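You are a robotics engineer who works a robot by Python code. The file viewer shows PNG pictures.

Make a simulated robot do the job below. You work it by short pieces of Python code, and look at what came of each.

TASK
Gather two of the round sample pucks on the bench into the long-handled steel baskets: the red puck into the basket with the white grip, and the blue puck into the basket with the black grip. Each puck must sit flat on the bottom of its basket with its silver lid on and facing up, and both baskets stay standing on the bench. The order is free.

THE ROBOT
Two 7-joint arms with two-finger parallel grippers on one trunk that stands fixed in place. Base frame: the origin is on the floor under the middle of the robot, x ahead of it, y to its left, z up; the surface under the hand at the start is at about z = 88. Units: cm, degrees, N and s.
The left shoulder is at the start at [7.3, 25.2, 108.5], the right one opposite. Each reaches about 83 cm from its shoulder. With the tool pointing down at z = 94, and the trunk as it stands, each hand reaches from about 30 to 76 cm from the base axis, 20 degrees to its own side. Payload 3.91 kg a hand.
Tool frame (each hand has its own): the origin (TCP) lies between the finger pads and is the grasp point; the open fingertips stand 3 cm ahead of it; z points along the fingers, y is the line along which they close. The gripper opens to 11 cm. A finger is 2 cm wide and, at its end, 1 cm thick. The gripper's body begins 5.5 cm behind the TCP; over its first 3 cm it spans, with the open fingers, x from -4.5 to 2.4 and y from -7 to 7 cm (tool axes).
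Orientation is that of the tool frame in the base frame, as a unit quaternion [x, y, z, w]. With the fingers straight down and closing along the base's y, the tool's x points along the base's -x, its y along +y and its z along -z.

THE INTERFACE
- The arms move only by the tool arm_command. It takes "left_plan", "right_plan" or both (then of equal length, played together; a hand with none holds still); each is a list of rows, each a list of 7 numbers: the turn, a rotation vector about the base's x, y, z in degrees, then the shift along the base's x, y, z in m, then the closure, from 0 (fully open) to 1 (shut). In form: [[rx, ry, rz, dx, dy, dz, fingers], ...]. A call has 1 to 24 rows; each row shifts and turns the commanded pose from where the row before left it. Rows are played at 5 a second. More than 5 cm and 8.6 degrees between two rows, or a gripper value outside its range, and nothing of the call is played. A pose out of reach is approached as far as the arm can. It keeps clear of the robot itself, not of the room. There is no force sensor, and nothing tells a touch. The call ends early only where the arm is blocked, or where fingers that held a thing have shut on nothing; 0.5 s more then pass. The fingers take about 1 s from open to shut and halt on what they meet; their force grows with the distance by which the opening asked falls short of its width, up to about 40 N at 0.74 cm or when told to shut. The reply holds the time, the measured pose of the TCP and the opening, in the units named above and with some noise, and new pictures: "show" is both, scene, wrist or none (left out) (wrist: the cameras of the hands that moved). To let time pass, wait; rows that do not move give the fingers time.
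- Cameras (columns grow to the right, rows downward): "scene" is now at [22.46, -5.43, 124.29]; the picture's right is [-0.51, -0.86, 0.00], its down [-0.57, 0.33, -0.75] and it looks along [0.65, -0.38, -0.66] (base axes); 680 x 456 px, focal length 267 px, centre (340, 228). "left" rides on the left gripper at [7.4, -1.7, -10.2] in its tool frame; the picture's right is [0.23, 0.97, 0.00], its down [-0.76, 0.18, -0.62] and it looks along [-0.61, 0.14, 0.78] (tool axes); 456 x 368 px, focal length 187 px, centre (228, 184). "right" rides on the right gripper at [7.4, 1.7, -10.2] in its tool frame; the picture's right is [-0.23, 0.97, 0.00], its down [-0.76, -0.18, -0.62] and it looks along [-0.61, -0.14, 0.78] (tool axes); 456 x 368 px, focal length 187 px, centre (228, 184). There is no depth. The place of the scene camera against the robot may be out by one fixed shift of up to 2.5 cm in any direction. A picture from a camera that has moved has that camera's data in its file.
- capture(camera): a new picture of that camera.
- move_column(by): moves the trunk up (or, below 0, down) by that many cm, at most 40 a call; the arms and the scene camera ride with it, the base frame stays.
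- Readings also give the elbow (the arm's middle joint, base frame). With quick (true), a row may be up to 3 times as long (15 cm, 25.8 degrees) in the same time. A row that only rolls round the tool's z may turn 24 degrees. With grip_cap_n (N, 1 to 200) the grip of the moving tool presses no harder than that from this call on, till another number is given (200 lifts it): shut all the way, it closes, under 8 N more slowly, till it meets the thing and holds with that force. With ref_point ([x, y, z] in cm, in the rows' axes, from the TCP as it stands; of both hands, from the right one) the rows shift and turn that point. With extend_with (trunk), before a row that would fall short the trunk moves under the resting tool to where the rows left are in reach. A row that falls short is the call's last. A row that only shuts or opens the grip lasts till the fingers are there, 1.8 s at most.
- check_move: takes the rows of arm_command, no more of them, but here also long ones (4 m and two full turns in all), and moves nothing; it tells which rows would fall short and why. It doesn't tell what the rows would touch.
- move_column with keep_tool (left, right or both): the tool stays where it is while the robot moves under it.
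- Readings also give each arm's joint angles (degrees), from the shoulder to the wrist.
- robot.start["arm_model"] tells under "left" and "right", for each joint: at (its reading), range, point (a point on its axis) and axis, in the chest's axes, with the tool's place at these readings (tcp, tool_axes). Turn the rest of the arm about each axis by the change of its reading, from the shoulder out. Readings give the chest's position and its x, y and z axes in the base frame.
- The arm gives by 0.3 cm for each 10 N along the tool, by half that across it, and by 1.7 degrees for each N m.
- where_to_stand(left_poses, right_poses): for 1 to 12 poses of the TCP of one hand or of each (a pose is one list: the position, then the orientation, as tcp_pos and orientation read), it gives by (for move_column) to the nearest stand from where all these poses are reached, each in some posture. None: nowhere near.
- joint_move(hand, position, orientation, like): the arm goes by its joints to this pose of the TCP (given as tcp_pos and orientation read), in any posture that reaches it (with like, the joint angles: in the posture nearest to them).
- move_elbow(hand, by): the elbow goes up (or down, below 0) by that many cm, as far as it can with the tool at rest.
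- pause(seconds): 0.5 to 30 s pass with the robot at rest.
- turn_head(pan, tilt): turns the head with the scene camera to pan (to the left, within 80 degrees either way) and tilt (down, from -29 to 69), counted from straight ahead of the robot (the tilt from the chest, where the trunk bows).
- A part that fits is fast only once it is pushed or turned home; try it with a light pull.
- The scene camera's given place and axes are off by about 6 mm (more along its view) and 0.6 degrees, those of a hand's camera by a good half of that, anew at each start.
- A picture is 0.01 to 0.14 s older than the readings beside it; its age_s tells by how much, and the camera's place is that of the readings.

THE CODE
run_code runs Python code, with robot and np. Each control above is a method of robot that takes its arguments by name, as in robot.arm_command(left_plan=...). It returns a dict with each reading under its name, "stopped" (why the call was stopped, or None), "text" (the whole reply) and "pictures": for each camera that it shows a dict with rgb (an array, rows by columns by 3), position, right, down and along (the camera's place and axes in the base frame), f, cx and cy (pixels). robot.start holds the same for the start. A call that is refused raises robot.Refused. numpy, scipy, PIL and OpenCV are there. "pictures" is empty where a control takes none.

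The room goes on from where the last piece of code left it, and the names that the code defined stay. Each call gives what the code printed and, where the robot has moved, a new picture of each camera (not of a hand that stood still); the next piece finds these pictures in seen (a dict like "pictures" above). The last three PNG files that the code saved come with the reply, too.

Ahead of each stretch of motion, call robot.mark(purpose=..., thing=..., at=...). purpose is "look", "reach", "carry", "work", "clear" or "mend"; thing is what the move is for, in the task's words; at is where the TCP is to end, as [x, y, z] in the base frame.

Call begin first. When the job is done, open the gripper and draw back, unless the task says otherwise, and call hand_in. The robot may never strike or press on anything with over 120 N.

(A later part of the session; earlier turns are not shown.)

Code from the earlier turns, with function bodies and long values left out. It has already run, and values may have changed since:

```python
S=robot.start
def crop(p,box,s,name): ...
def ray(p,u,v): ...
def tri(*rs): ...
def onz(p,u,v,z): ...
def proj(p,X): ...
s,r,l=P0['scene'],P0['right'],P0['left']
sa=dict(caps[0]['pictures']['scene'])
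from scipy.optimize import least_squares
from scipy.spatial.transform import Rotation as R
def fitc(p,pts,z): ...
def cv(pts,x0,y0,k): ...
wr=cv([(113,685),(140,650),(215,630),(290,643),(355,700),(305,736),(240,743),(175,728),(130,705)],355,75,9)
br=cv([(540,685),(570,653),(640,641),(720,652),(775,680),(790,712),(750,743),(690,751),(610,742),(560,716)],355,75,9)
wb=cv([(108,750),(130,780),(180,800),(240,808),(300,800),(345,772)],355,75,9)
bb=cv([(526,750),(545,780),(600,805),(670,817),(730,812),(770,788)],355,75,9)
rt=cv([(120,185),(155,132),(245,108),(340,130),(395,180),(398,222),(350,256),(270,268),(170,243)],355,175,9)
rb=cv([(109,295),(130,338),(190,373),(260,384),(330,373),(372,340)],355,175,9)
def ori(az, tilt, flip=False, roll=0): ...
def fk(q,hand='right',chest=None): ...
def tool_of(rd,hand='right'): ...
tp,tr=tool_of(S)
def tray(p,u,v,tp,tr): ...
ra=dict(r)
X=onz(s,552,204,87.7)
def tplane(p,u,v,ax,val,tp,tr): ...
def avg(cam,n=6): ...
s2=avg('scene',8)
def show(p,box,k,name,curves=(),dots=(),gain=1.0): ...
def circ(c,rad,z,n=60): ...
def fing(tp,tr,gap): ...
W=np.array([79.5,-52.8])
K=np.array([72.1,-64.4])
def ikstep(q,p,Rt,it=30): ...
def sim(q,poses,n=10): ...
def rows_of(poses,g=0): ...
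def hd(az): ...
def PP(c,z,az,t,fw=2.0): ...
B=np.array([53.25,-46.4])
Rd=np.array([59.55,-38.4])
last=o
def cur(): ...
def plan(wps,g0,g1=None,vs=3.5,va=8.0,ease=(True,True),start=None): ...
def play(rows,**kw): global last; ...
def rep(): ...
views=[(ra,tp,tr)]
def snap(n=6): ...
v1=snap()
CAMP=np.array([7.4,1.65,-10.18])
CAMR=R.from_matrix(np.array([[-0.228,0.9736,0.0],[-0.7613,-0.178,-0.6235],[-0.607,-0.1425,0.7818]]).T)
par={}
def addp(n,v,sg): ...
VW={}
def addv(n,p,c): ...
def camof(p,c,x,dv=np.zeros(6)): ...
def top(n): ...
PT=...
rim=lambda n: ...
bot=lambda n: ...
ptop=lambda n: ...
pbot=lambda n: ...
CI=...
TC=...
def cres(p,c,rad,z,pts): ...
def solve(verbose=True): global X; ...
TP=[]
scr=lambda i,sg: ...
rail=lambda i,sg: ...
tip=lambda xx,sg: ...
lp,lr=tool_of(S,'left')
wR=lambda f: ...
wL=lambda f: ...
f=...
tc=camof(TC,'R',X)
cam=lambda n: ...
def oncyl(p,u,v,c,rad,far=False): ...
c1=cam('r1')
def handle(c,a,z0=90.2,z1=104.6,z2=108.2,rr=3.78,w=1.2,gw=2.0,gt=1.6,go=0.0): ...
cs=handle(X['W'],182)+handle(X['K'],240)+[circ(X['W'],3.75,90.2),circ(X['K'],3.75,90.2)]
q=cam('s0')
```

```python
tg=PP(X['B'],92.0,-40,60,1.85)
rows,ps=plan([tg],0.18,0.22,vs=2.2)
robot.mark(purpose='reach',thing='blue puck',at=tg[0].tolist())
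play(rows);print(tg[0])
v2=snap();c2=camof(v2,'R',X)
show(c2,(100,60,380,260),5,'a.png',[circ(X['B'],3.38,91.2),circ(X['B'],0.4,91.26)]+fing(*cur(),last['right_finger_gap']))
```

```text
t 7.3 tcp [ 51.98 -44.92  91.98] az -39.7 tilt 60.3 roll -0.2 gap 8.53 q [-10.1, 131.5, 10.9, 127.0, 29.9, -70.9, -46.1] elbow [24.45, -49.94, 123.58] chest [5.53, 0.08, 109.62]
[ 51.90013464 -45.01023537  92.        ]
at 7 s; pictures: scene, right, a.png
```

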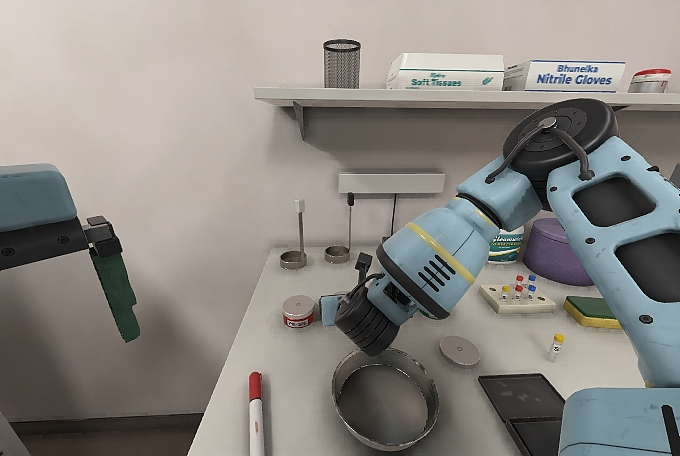

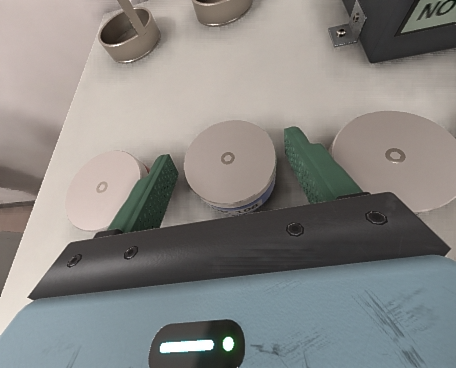

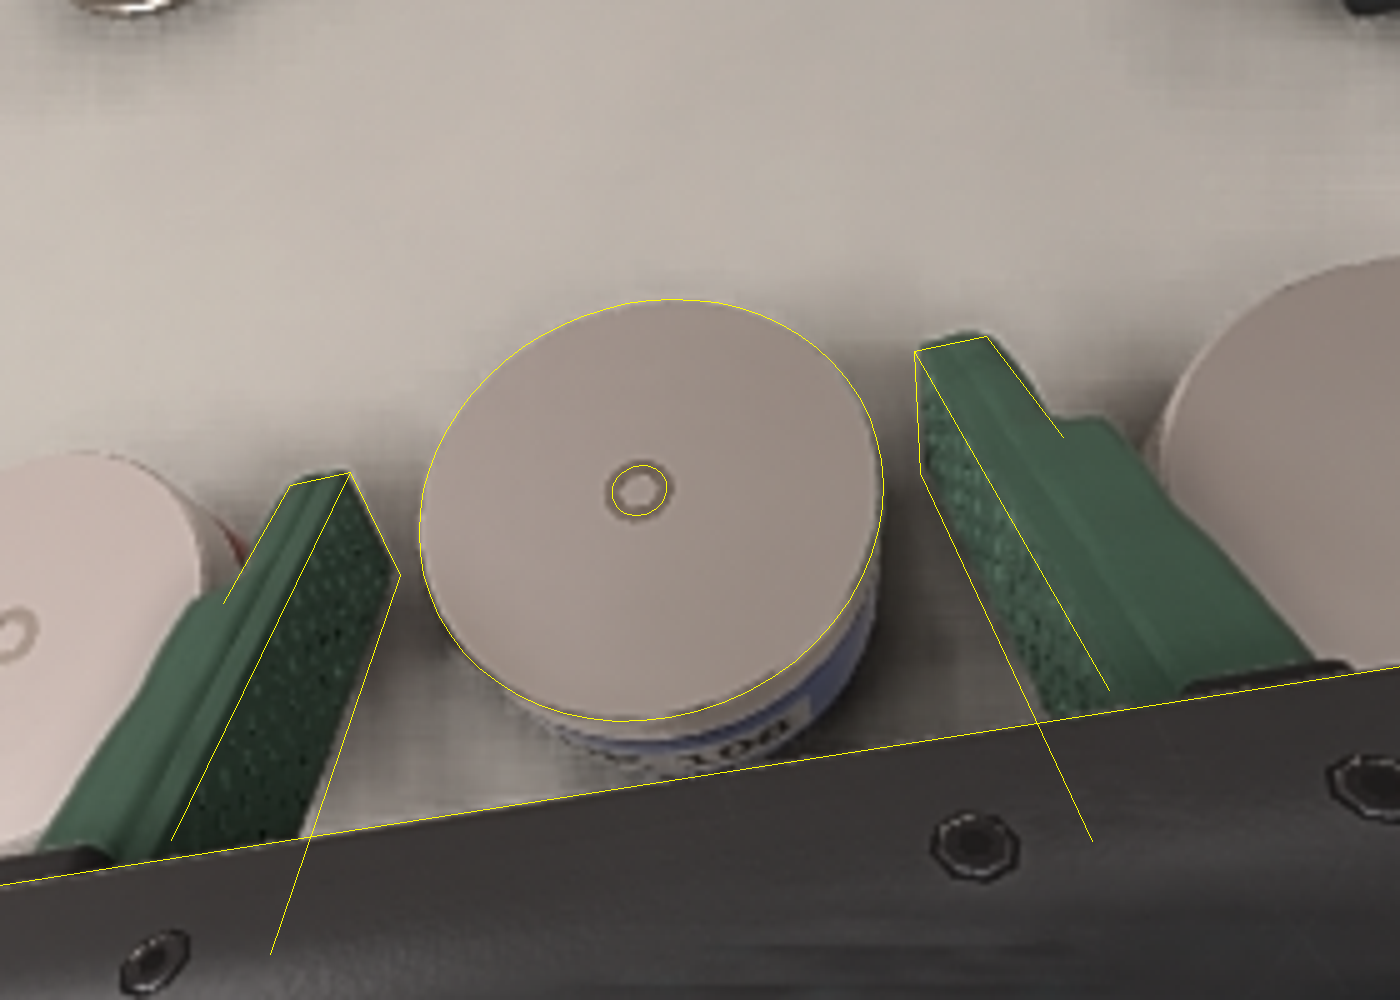

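```python
robot.mark(purpose='reach',thing='blue puck',at=cur()[0].tolist())
play([[0,0,0,0,0,0,1]],grip_cap_n=25)
v3=snap();c3=camof(v3,'R',X)
show(c3,(100,60,380,260),5,'a.png',[circ(X['B'],3.38,91.2),circ(X['B'],0.4,91.26)]+fing(*cur(),last['right_finger_gap']))
show(c2,(60,0,456,240),3.5,'b.png',[circ(X['Rd'],0.4,91.26),circ(X['Y'],0.4,91.26),circ(X['W'],3.75,90.2),circ(X['W'],3.87,87.9),circ(X['K'],3.87,87.9)]+handle(X['W'],186,rr=3.9,z1=95)[:1])
```

```text
t 8.3 tcp [ 51.98 -44.94  91.94] az -39.5 tilt 60.3 roll -0.2 gap 6.61 q [-10.1, 131.5, 10.9, 127.0, 29.8, -70.9, -46.1] elbow [24.45, -49.94, 123.58] chest [5.53, 0.07, 109.62]
at 8 s; pictures: scene, right, a.png, b.png
```

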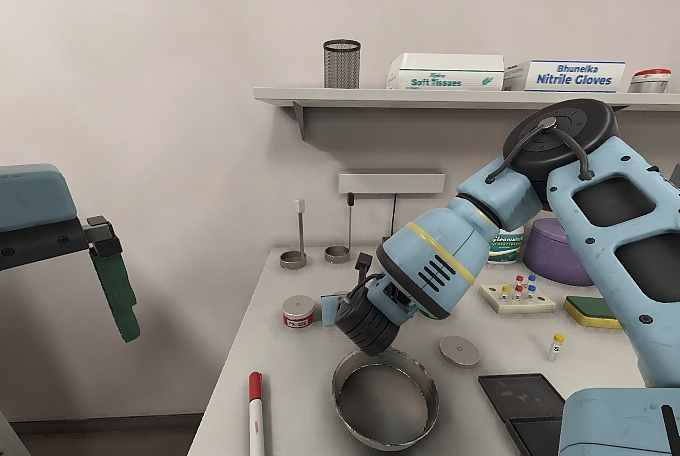

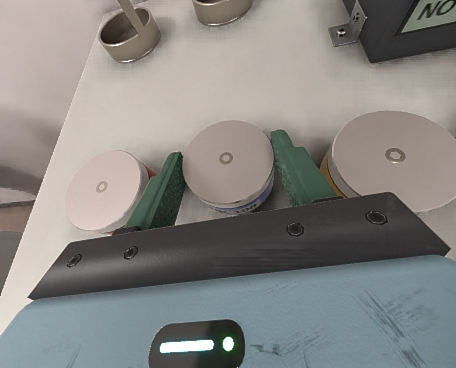

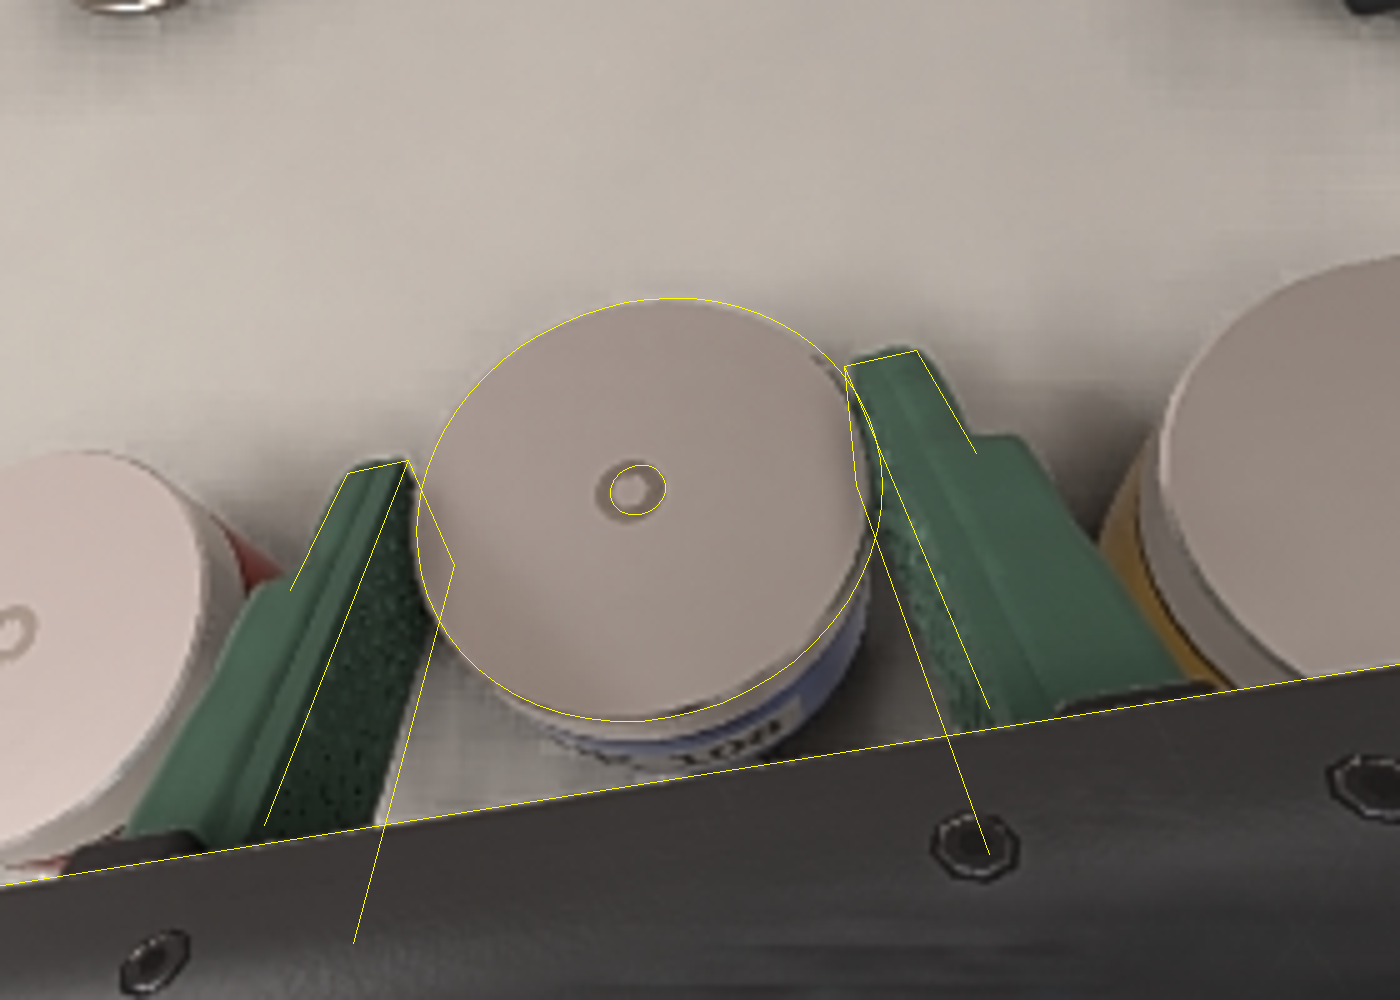

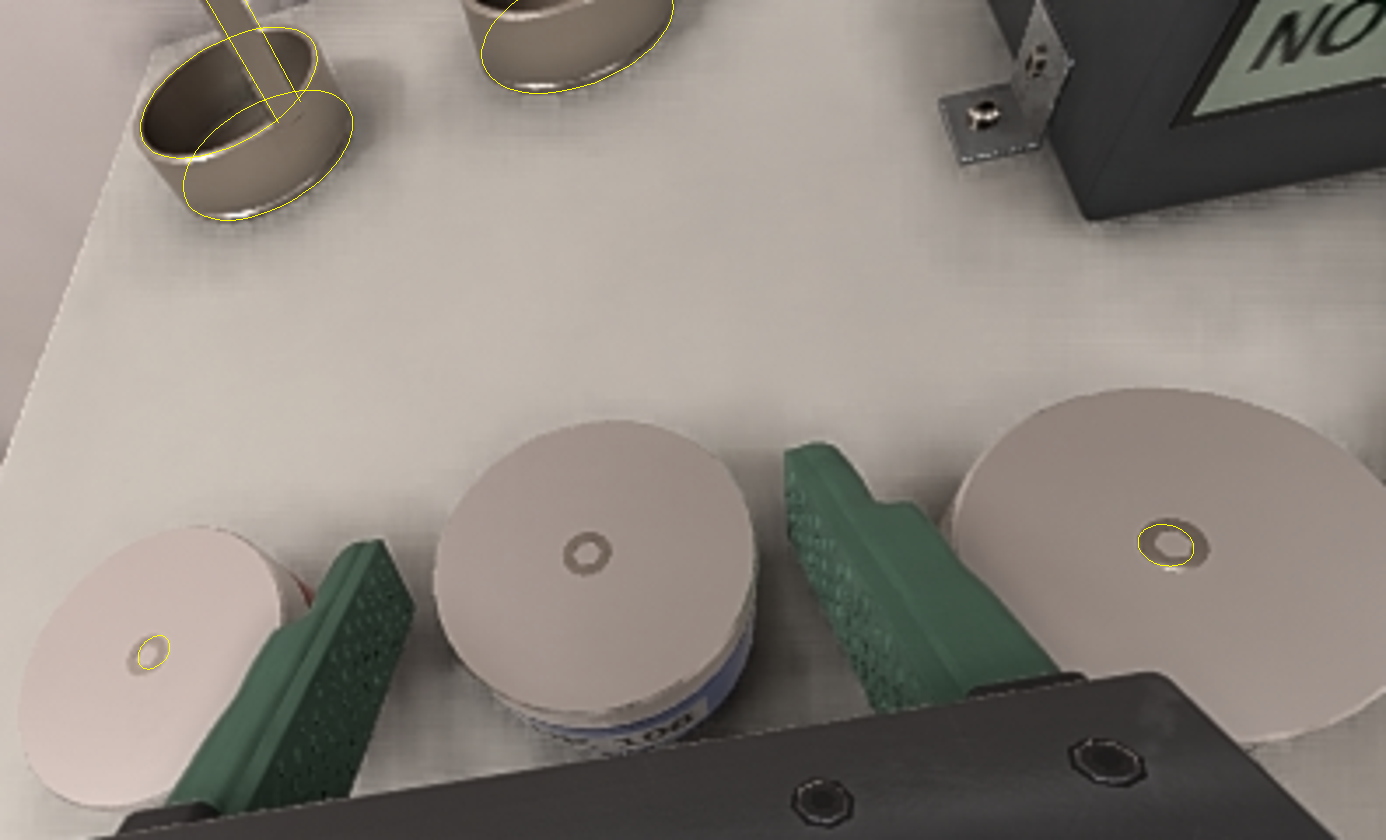

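```python
addv('r2',v2,'R')
PT+=[('r2',top('B'),(100+639/5,60+491/5),.3),('r2',top('Rd'),(60+147/3.5,654/3.5),.4),('r2',top('Y'),(60+1174/3.5,544/3.5),.4)]
def inhand(topc):
    p,rr=cur();return rr.inv().apply(topc-p)
zt=X['zb'][0]+X['hp'][0]
held=inhand(onz(c3,100+630/5,60+491/5,zt));print(held)
def HP(c,h,az,t):  # puck centre c, puck bottom h above the bench
    Rr=ori(az,t,True);return (np.r_[c[0],c[1],X['zb'][0]+X['hp'][0]+h]-Rr.apply(held),Rr)
w=[HP(X['B']+[0.5,-0.4],3.2,-40,60.3),HP([60.5,-51.5],4.8,-53,60.3),HP(X['K']-6.5*hd(-69)[:2],4.3,-69,60.3)]
rows,ps=plan(w,1,vs=2.6,va=5)
print(len(rows),robot.check_move(right_plan=rows+rows_of([w[-1],HP(X['K'],3.2,-69,60.3),HP(X['K'],0.6,-69,60.3)],1))['text'])
robot.mark(purpose='carry',thing='blue puck',at=HP(X['K'],0.7,-69,60.3)[0].tolist())
play(rows);print(w[-1][0])
v4=snap();c4=camof(v4,'R',X)
def heldc():
    p,rr=cur();c=p+rr.apply(held);return [circ(c,3.35,c[2]-0.06),circ(c,0.4,c[2])]
show(c4,(100,20,380,230),5,'a.png',[circ(X['K'],3.75,90.2)]+heldc()+handle(X['K'],235,rr=3.9,z1=98)[:1])
```

```text
[0.32432817 0.00600114 1.9279486 ]
11 every row is in reach
t 11.0 tcp [ 68.78 -56.02  96.3 ] az -69.1 tilt 59.9 roll 0.0 gap 6.6 q [-40.4, 141.2, 44.8, 62.9, 56.2, -72.8, -75.5] elbow [33.69, -44.43, 115.33] chest [5.54, 0.07, 109.61]
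[ 68.82265327 -56.03990819  96.24038491]
at 11 s; pictures: scene, right, a.png
```

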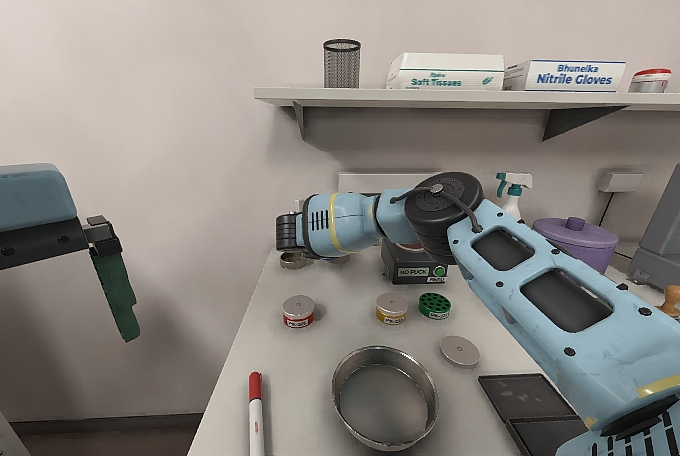

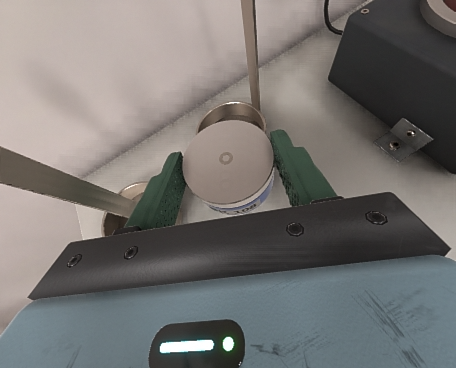

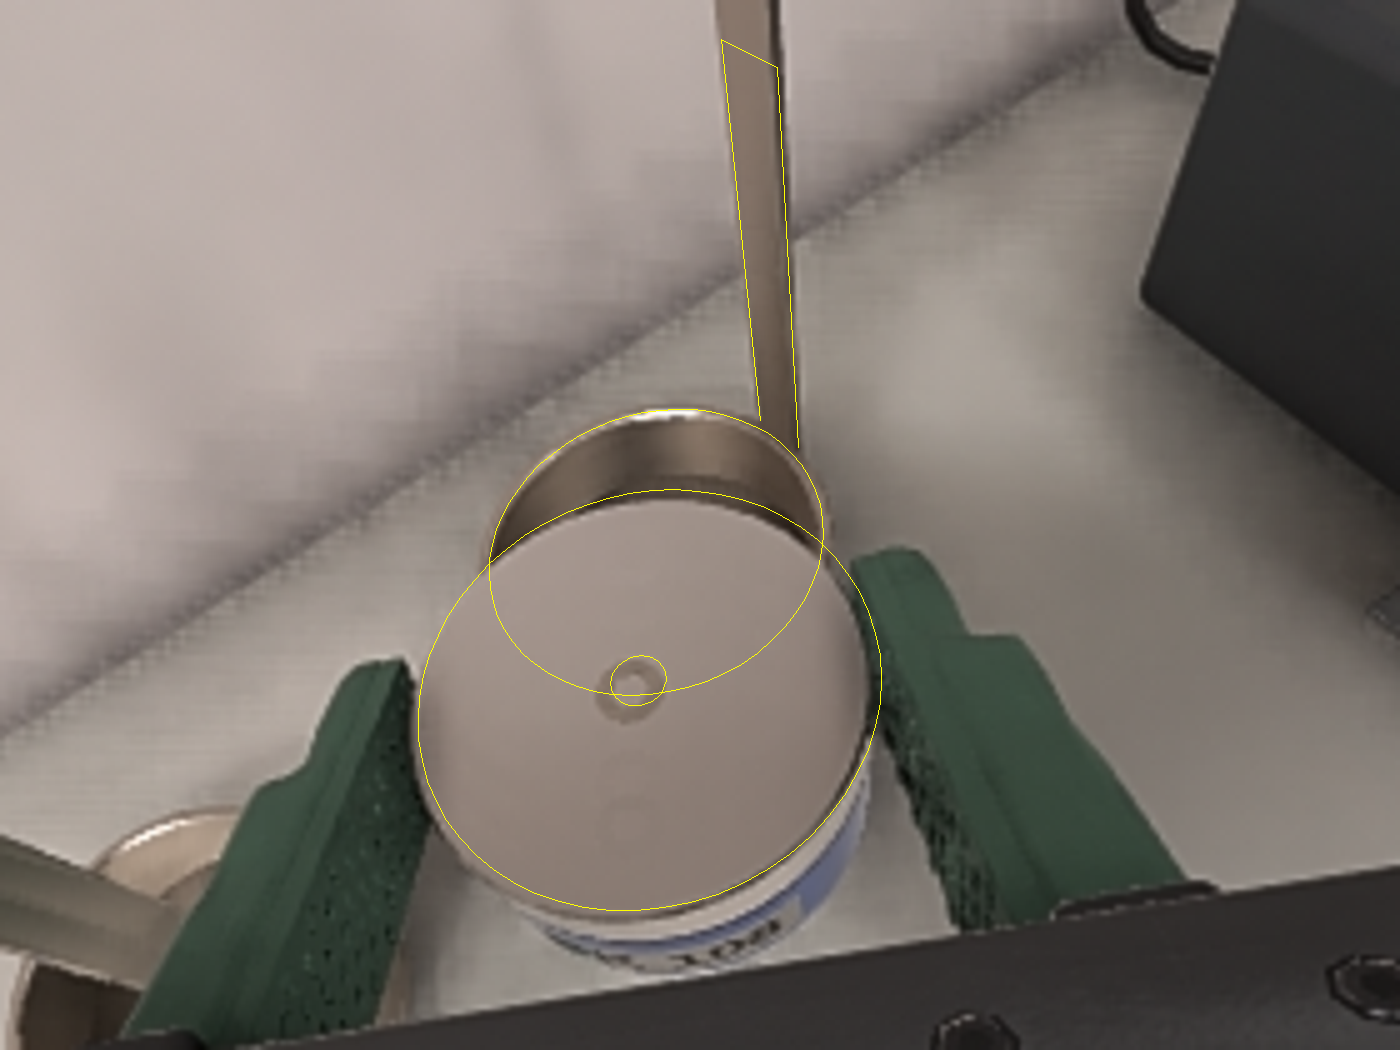

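```python
for p,a,b in views:
    M=R.from_matrix(b.inv().apply([p['right'],p['down'],p['along']]).T)
    print(b.inv().apply(p['position']-a).round(2),(CAMR.inv()*M).as_rotvec(degrees=True).round(2))
for i in range(3):
    p=robot.capture(camera='right')['pictures']['right'];print(p['position'],p['along'])
def fixcam(p,a,b):
    q=dict(p);q['position']=a+b.apply(CAMP);q['right'],q['down'],q['along']=(b*CAMR).as_matrix().T;return q
addv('r4',v4,'R')
CI+=[('r4',rim('K'),cv([(490,555),(510,497),(555,450),(610,422),(675,412),(735,422),(805,470),(823,520)],100,20,5),.4)]
print('given poses');solve();Xg=dict(X)
for n,i in (('r0',0),('r1',1),('r2',2),('r4',4)): VW[n]=(fixcam(*views[i]),'R')
print('tcp poses');solve()
for n in ('r0','r1','r2','r4'): print(n,Xg['v'+n].round(2),X['v'+n].round(2))
show(cam('r4'),(180,80,290,150),12,'a.png',[circ(X['K'],3.75,90.2),circ(X['K'],3.63,88.17)])
show(cam('r4'),(0,130,180,250),7,'b.png',[circ(X['W'],3.75,90.2)]+handle(X['W'],186,rr=3.9,z1=103)[:1])
```

```text
[  7.32   1.61 -10.09] [-0.1  -0.07  0.06]
[  7.47   1.6  -10.21] [ 0.1   0.04 -0.07]
[  7.46   1.68 -10.15] [ 0.01 -0.02 -0.05]
[  7.45   1.65 -10.15] [0.05 0.07 0.05]
[  7.34   1.5  -10.2 ] [ 0.05  0.11 -0.03]
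[ 65.55 -51.76 107.77] [ 0.2636 -0.2975 -0.9176]
[ 65.55 -51.76 107.77] [ 0.2636 -0.2975 -0.9176]
[ 65.55 -51.76 107.77] [ 0.2636 -0.2975 -0.9176]
given poses
rms 0.49236469773910585 max 2.439747810020231
camR [ 0.13  0.09  0.69  0.13  0.08 -0.05] [0.02 0.05 0.08 0.11 0.09 0.1 ]
camL [-0.07 -0.07  0.3   0.03  0.01  0.07] [0.24 0.22 0.31 0.3  0.28 0.27]
camS [ 0.06  0.04 -0.01  0.15  0.29 -0.36] [0.39 0.33 0.27 0.1  0.11 0.1 ]
shift [ 0.95 -0.47 -0.84] [0.3  0.34 0.38]
zb [87.97] [0.1]
hp [3.41] [0.06]
rp [3.38] [0.02]
hb [2.31] [0.04]
rb [3.75] [0.02]
rbo [3.87] [0.04]
e [0.08] [0.03]
B [ 53.25 -46.14] [0.06 0.05]
Rd [ 59.46 -38.24] [0.07 0.05]
Y [ 45.34 -52.39] [0.05 0.07]
W [ 78.89 -52.36] [0.12 0.09]
K [ 71.75 -63.73] [0.08 0.1 ]
corner [44.4  -6.77] [0.16 0.16]
lid [ 30.43 -51.65  88.96] [0.11 0.28 0.37]
G [ 39.12 -60.17  90.45] [0.06 0.15 0.17]
scr [ 2.45 -6.44  2.52  4.59] [0.15 0.07 0.02 0.03]
corner2 [ 92.2  -54.18] [0.34 0.23]
rail [ 2.35  5.47 -5.57 -7.44] [0.04 0.04 0.07 0.08]
tipz [2.97] [0.05]
tcp poses
rms 0.509606930329899 max 2.5172798209236067
camR [ 0.13  0.1   0.67  0.16  0.06 -0.03] [0.02 0.05 0.08 0.11 0.09 0.1 ]
camL [-0.04 -0.08  0.26  0.04  0.03  0.08] [0.24 0.22 0.3  0.3  0.27 0.27]
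camS [ 0.06  0.03  0.01  0.08  0.34 -0.35] [0.39 0.33 0.27 0.1  0.11 0.1 ]
shift [ 0.95 -0.44 -0.79] [0.3  0.34 0.38]
zb [87.95] [0.1]
hp [3.42] [0.06]
rp [3.37] [0.02]
hb [2.3] [0.05]
rb [3.76] [0.02]
rbo [3.88] [0.04]
e [0.08] [0.03]
B [ 53.2  -46.12] [0.06 0.05]
Rd [ 59.42 -38.22] [0.07 0.05]
Y [ 45.28 -52.36] [0.05 0.07]
W [ 78.86 -52.39] [0.12 0.09]
K [ 71.68 -63.75] [0.08 0.1 ]
corner [44.33 -6.7 ] [0.17 0.15]
lid [ 30.34 -51.63  88.97] [0.11 0.28 0.37]
G [ 39.05 -60.25  90.31] [0.06 0.15 0.18]
scr [ 2.45 -6.46  2.52  4.59] [0.15 0.07 0.02 0.03]
corner2 [ 92.13 -54.2 ] [0.34 0.23]
rail [ 2.35  5.47 -5.59 -7.46] [0.04 0.04 0.08 0.08]
tipz [2.96] [0.05]
r0 [-0.01  0.   -0.02 -0.   -0.01 -0.01] [-0.02  0.01 -0.01 -0.03 -0.04  0.01]
r1 [-0.04  0.02 -0.   -0.02 -0.09 -0.05] [-0.06  0.01 -0.03  0.04 -0.08 -0.05]
r2 [-0.01 -0.01  0.04  0.01 -0.01  0.01] [ 0.01 -0.03  0.02  0.03  0.02 -0.  ]
r4 [ 0.02 -0.    0.    0.01  0.03  0.  ] [ 0.01  0.03  0.02 -0.06  0.02  0.  ]
at 11 s; pictures: a.png, b.png
```

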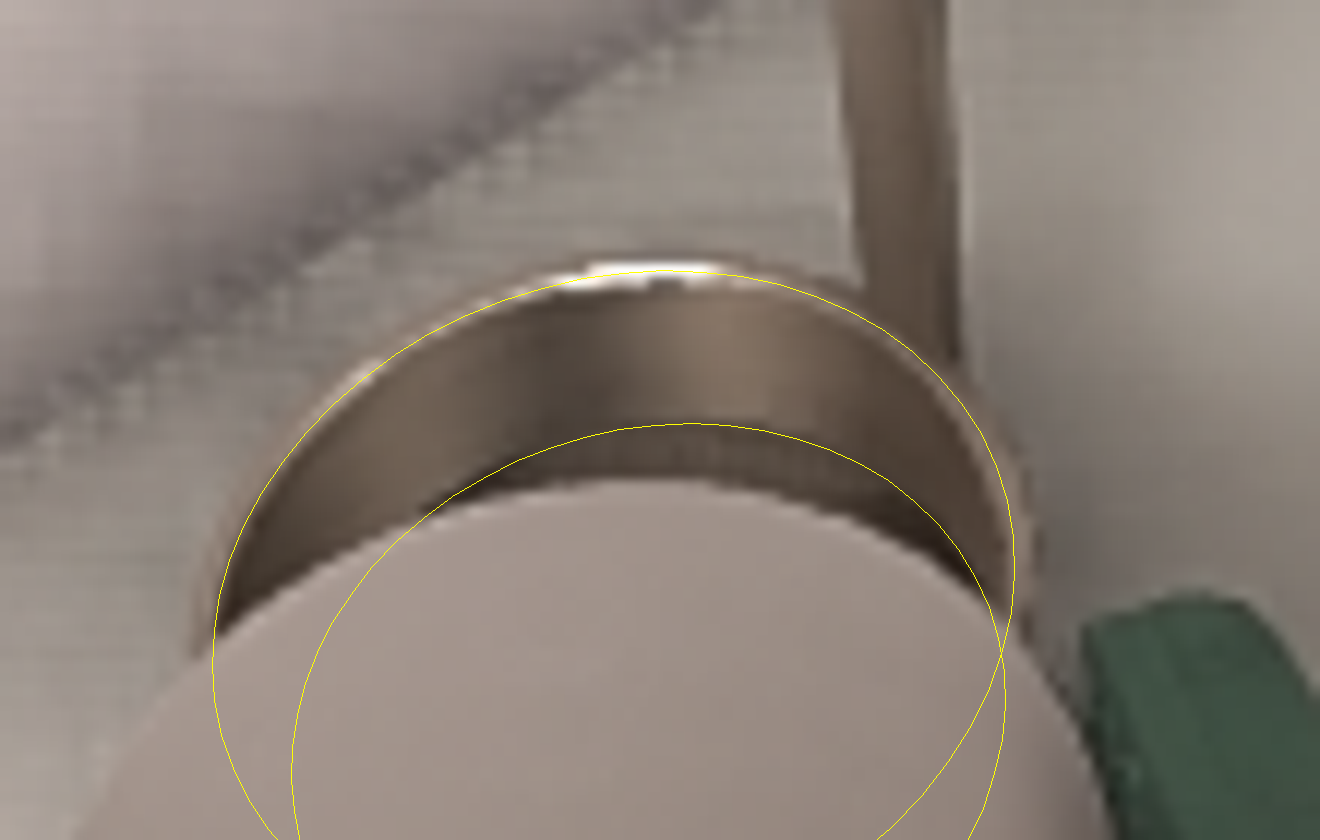

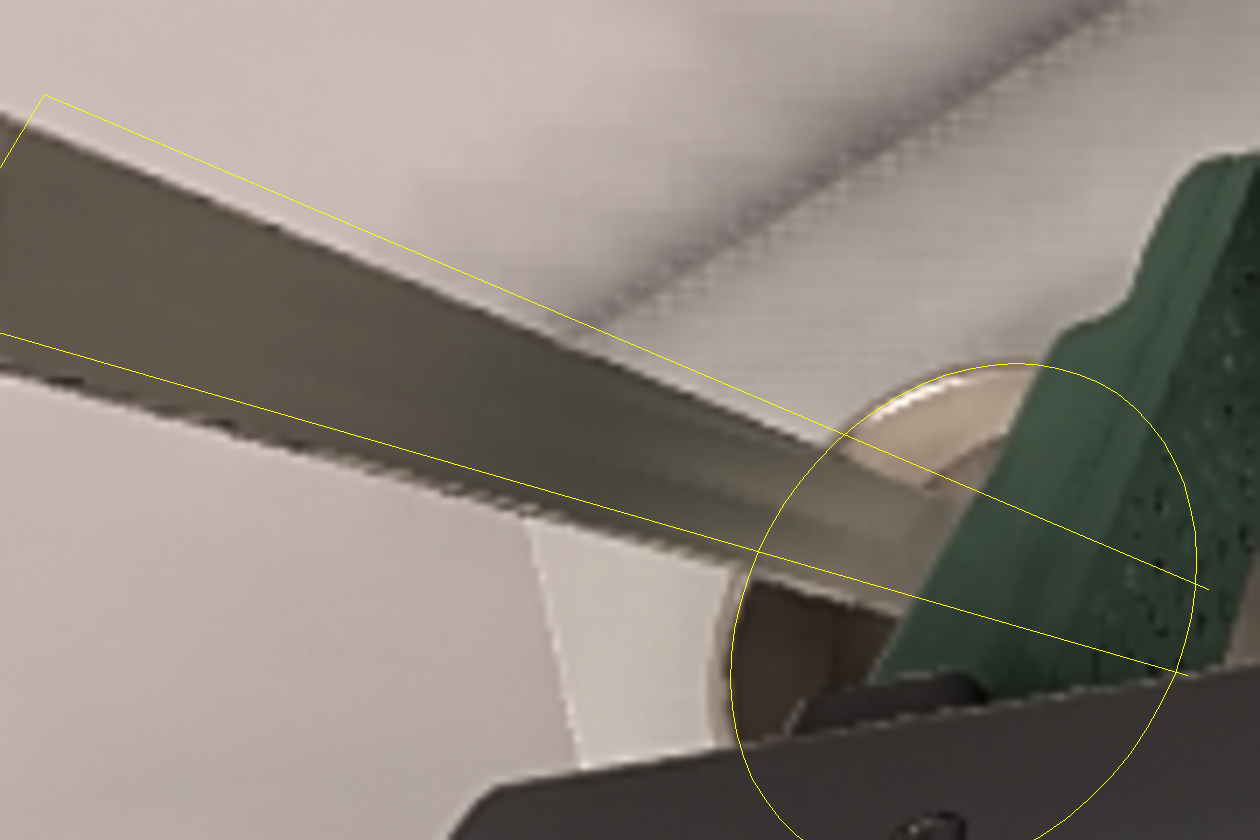

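```python
def heldfrom(i,uv):
    p,a,b=views[i];c=camof(fixcam(p,a,b),'R',X)
    return b.inv().apply(onz(c,*uv,X['zb'][0]+X['hp'][0])-a)
held=heldfrom(3,(226,158.2));print(held)
Kc=(X['K']+Xg['K'])/2
w=[HP(Kc-1.5*hd(-69)[:2],3.5,-69,60.3),HP(Kc,2.9,-69,60.3)]
rows,ps=plan(w,1,vs=1.8)
robot.mark(purpose='carry',thing='blue puck',at=HP(Kc,0.7,-69,60.3)[0].tolist())
play(rows);print(w[-1][0])
v5=snap();c5=camof(fixcam(*views[-1]),'R',X)
zr=X['zb'][0]+X['hb'][0]
show(c5,(100,20,380,230),5,'a.png',[circ(Kc,3.87,zr)]+heldc()+handle(Kc,235,rr=3.9,z1=98)[:1])
print(cur()[0]+cur()[1].apply(held),Kc)
```

```text
[ 3.34388977e-01 -1.66902180e-03  1.72672881e+00]
t 12.5 tcp [ 71.18 -61.99  94.71] az -69.0 tilt 60.3 roll -0.1 gap 6.6 q [-48.6, 144.3, 46.0, 42.0, 60.1, -61.4, -85.5] elbow [35.47, -42.8, 111.46] chest [5.54, 0.05, 109.61]
[ 71.11681564 -62.18222036  94.84037274]
[ 71.77647755 -63.54476719  94.14402769] [ 71.71525963 -63.73656297]
at 12 s; pictures: scene, right, a.png
```

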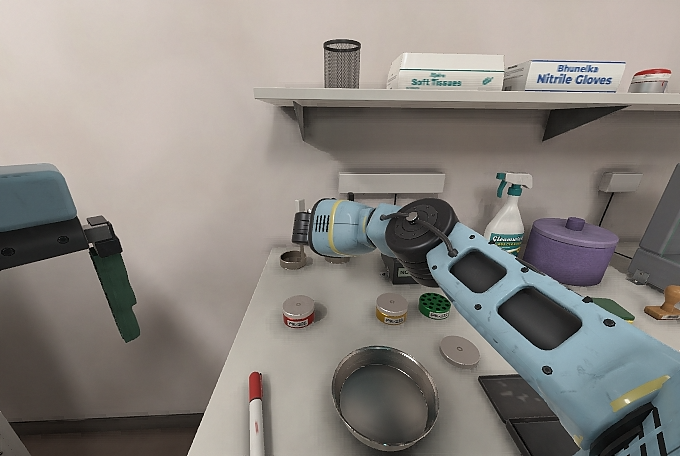

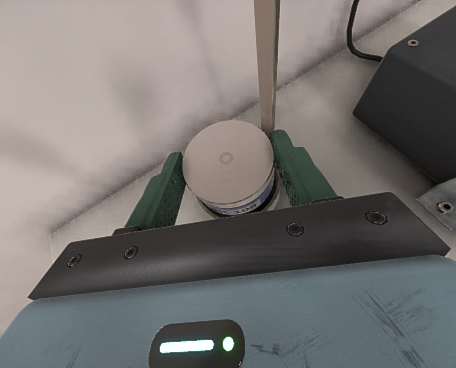

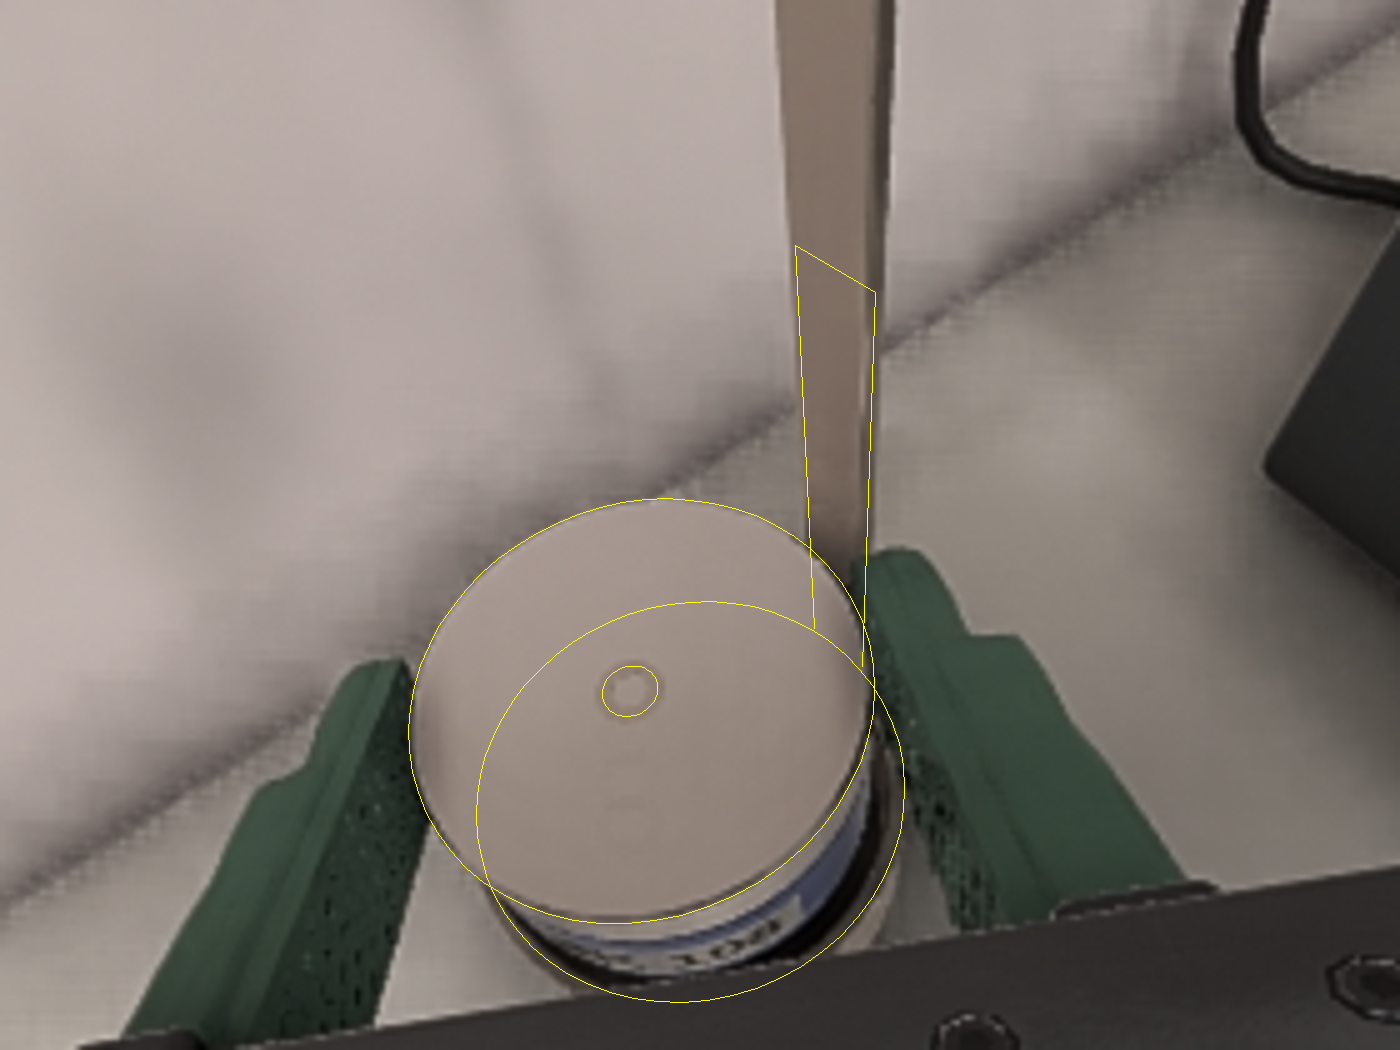

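```python
pc=cur()[0]+cur()[1].apply(held)
show(c5,(180,150,300,230),11,'a.png',gain=1.5)
show(c5,(180,150,300,230),11,'b.png',[circ(Kc,3.92,zr),circ(Kc,3.68,zr),circ(pc,3.35,pc[2]-3.4)],gain=1.5)
p,a,b=views[-1];print(b.inv().apply(p['position']-a).round(2))
```

```text
[  7.65   1.73 -10.03]
at 12 s; pictures: a.png, b.png
```

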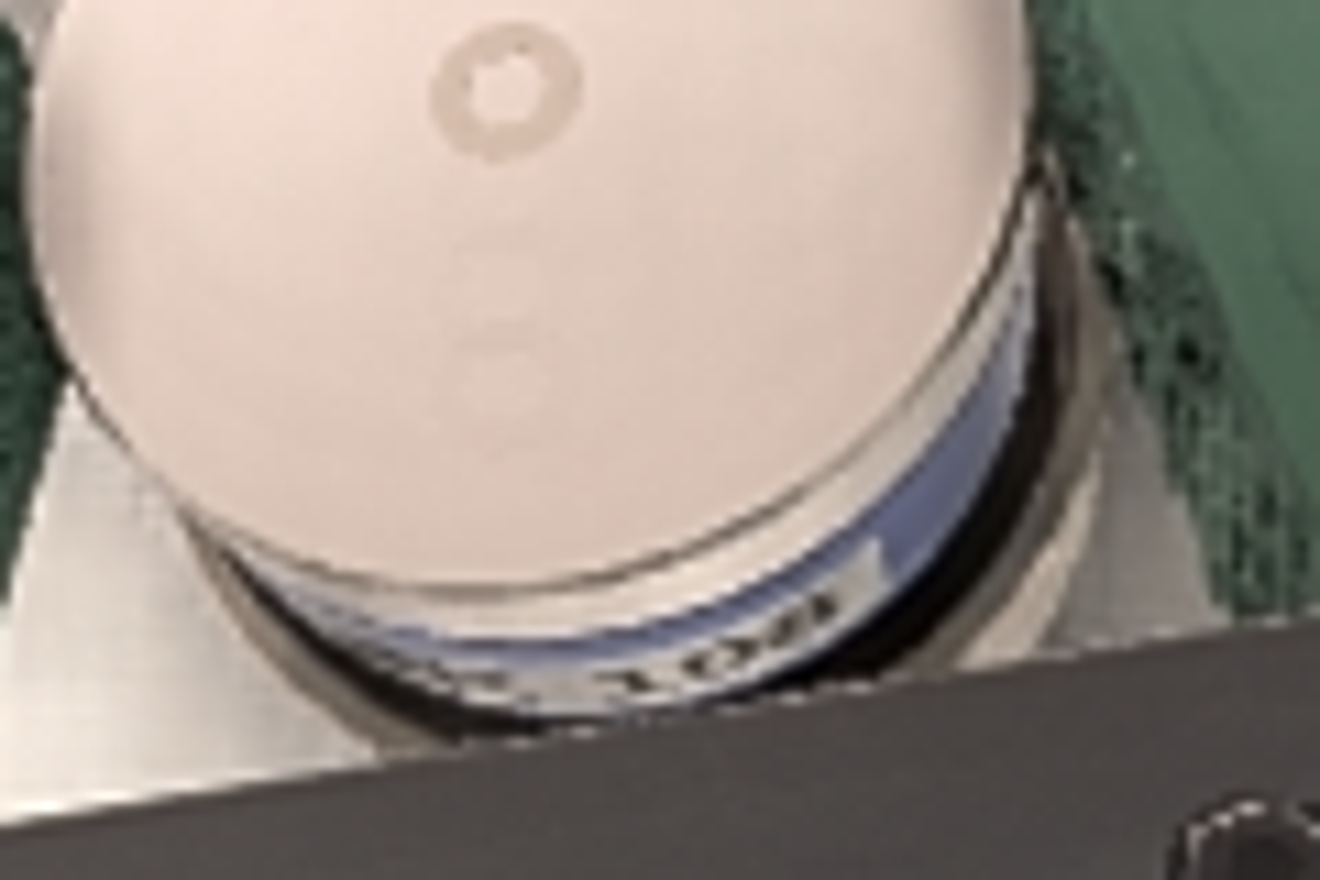

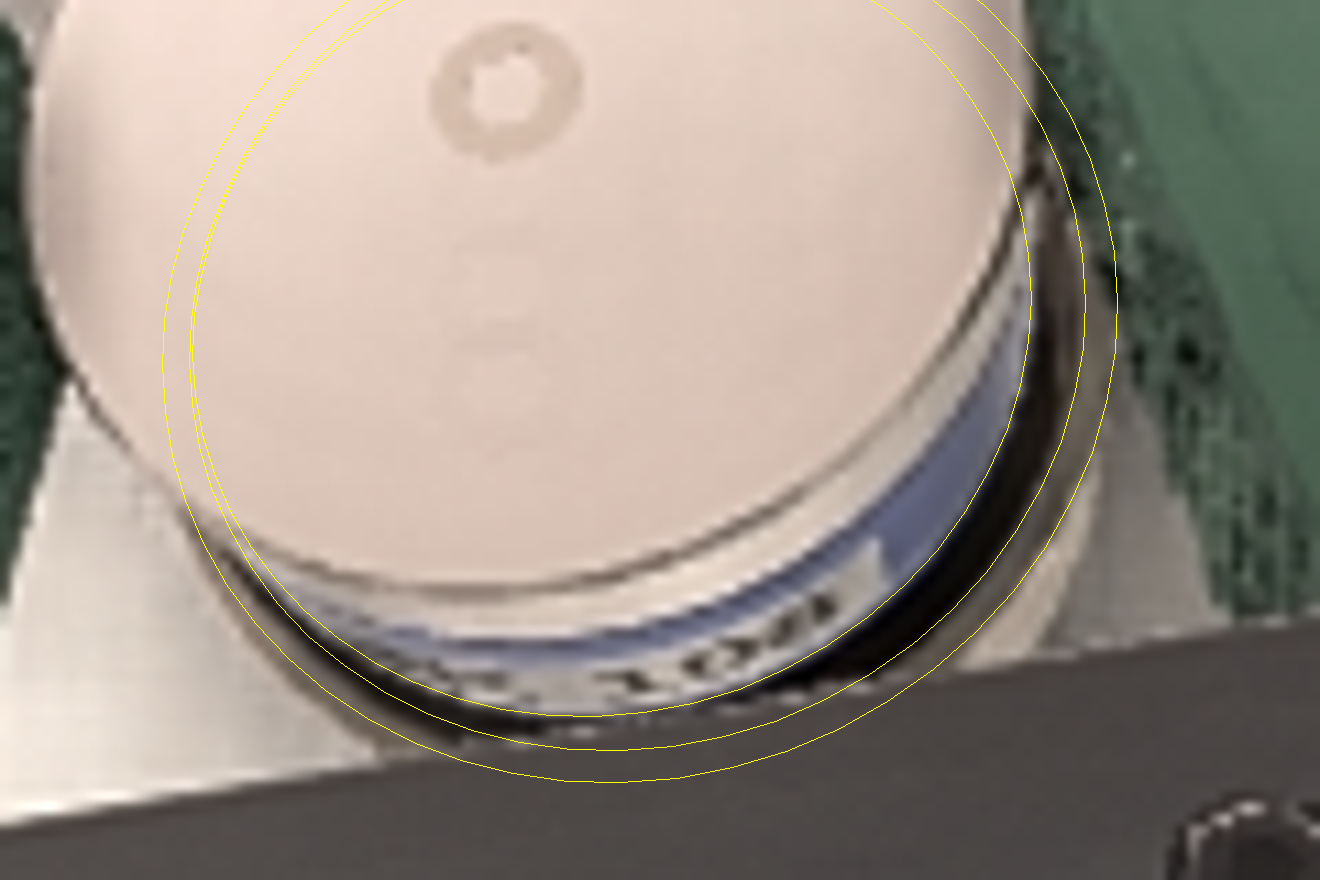

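```python
def best(i=-1):
    p,a,b=views[i]
    Rc=R.from_matrix(np.array([p['right'],p['down'],p['along']]).T)*CAMR.inv()
    return (a+p['position']-Rc.apply(CAMP))/2,R.concatenate([b,Rc]).mean()
def fitfix(c,sets,z):
    Xs=[(np.array([onz(c,u,v,z)[:2] for u,v in pts]),rad) for pts,rad in sets]
    return Xs
inn=cv([(222,552),(290,640),(380,705),(445,738),(905,660),(985,575),(1045,470)],180,150,11)
Xi=np.array([onz(c5,u,v,zr)[:2] for u,v in inn])
o=least_squares(lambda q:np.linalg.norm(Xi-q,axis=1)-3.66,Kc);d=o.x-pc[:2];print(o.x,o.fun.round(2),d)
pb,rb_=best();h=(pb+rb_.apply(held))[2]-X['zb'][0]-X['hp'][0];print('h',h)
p0,r0=cur()
w=[(p0+[d[0],d[1],-0.4],r0),(p0+[d[0],d[1],0.8-h],r0)]
rows,ps=plan(w,1,vs=0.7)
robot.mark(purpose='carry',thing='blue puck',at=w[-1][0].tolist())
play(rows)
v6=snap();c6=camof(fixcam(v6,*best()),'R',X);pb,rb_=best();pc=pb+rb_.apply(held);print(pc,pc[2]-X['zb'][0]-X['hp'][0])
show(c6,(160,100,320,230),8,'a.png',[circ(Kc,3.92,zr),circ(pc,0.4,pc[2])]+handle(Kc,235,rr=3.9,z1=98)[:1],gain=1.4)
```

```text
[ 71.75845864 -63.59484676] [ 0.03  0.   -0.03 -0.01  0.02 -0.    0.  ] [-0.01801891 -0.05007957]
h 2.8428223499046443
t 13.7 tcp [ 71.02 -62.18  92.74] az -68.9 tilt 60.4 roll -0.1 gap 6.6 q [-51.1, 144.8, 45.7, 40.6, 59.9, -60.0, -84.0] elbow [35.73, -42.72, 110.27] chest [5.55, 0.06, 109.61]
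[ 71.71987938 -63.7744558   92.14508169] 0.7697709033451408
at 14 s; pictures: scene, right, a.png
```

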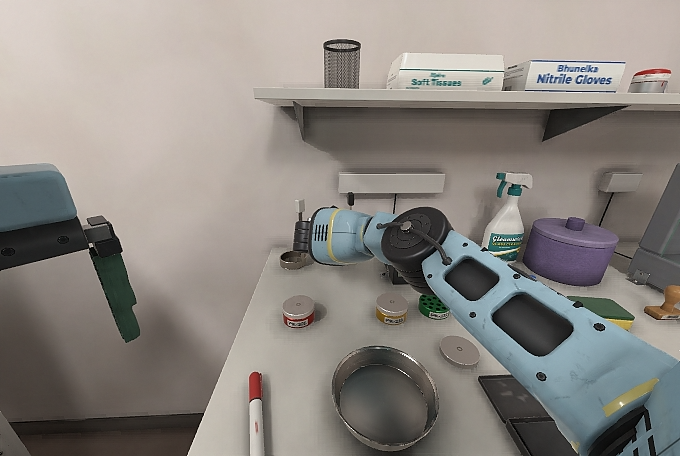

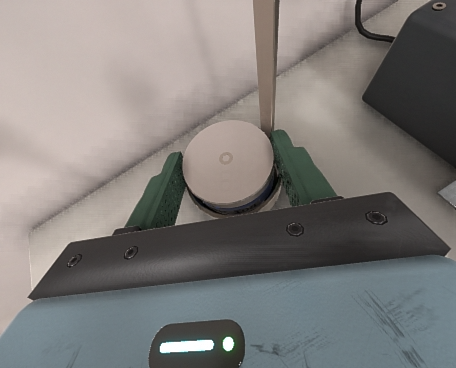

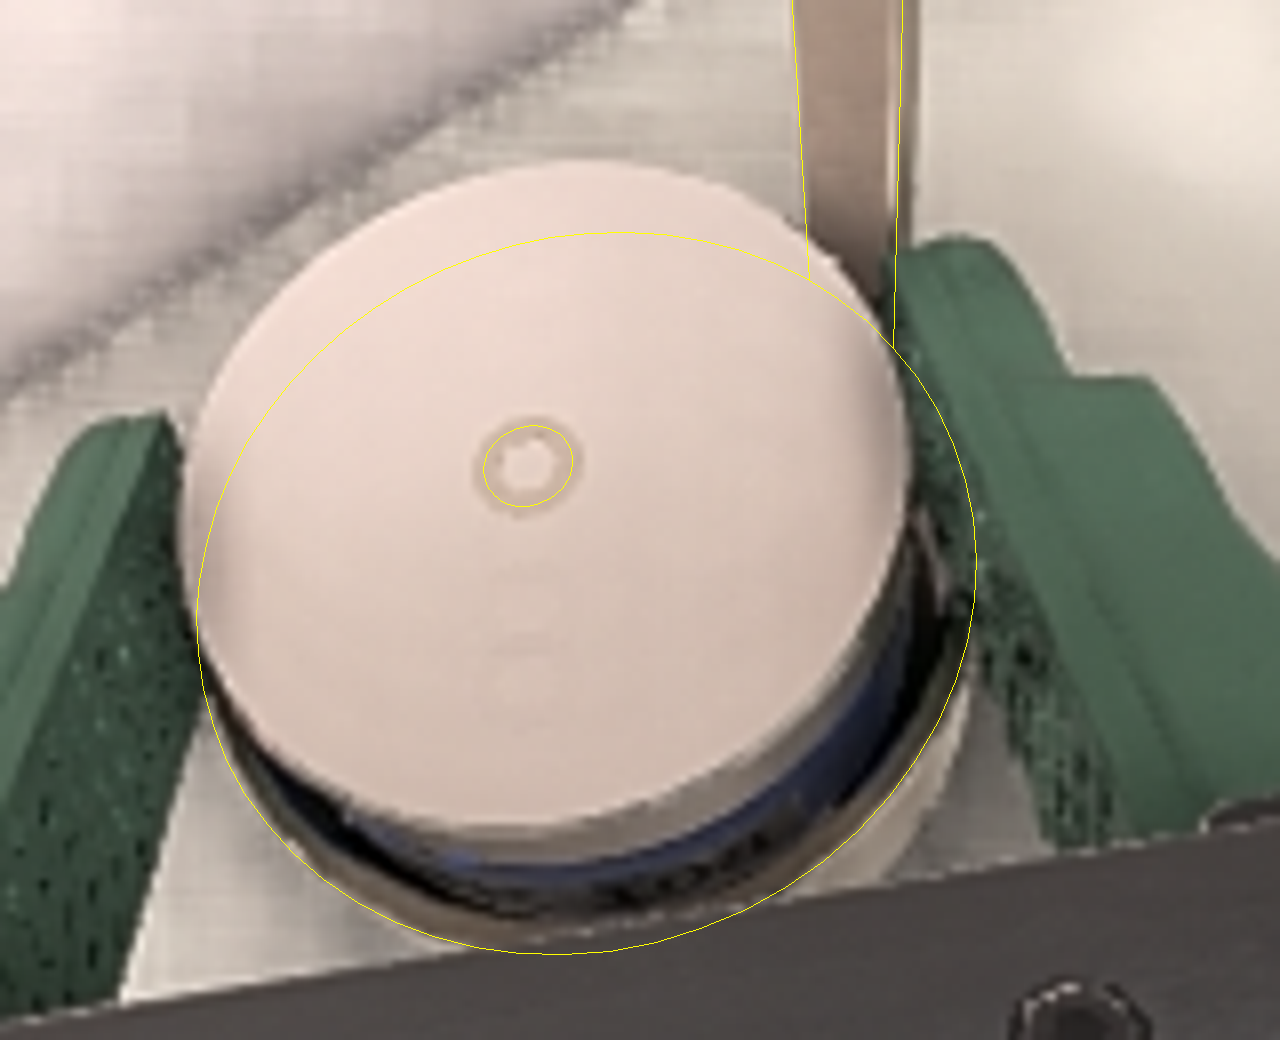

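```python
robot.mark(purpose='clear',thing='blue puck',at=cur()[0].tolist())
play([[0,0,0,0,0,0,g] for g in (0.40,0.31)])
v7=snap();c7=camof(fixcam(v7,*best()),'R',X)
show(c7,(160,100,320,230),8,'a.png',[circ(Kc,3.92,zr),circ(Kc,0.4,X['zb'][0]+3.7)],gain=1.4)
s3=avg('scene');cs3=camof(s3,'S',X)
show(cs3,(240,70,420,150),7,'b.png')
show(cs3,(500,70,680,150),7,'c.png')
print(cs3['position'],cs3['along'],cs3['right'])
```

```text
t 14.5 tcp [ 71.08 -62.08  92.86] az -68.9 tilt 60.4 roll -0.1 gap 7.56 q [-50.9, 144.7, 45.6, 41.1, 59.8, -60.2, -83.8] elbow [35.62, -42.61, 110.6] chest [5.53, 0.07, 109.61]
[ 22.25833257  -9.48877709 127.32838961] [ 0.6174458  -0.69273811 -0.37270215] [-0.74440344 -0.66771551  0.00795742]
at 15 s; pictures: scene, right, a.png, b.png, c.png
```

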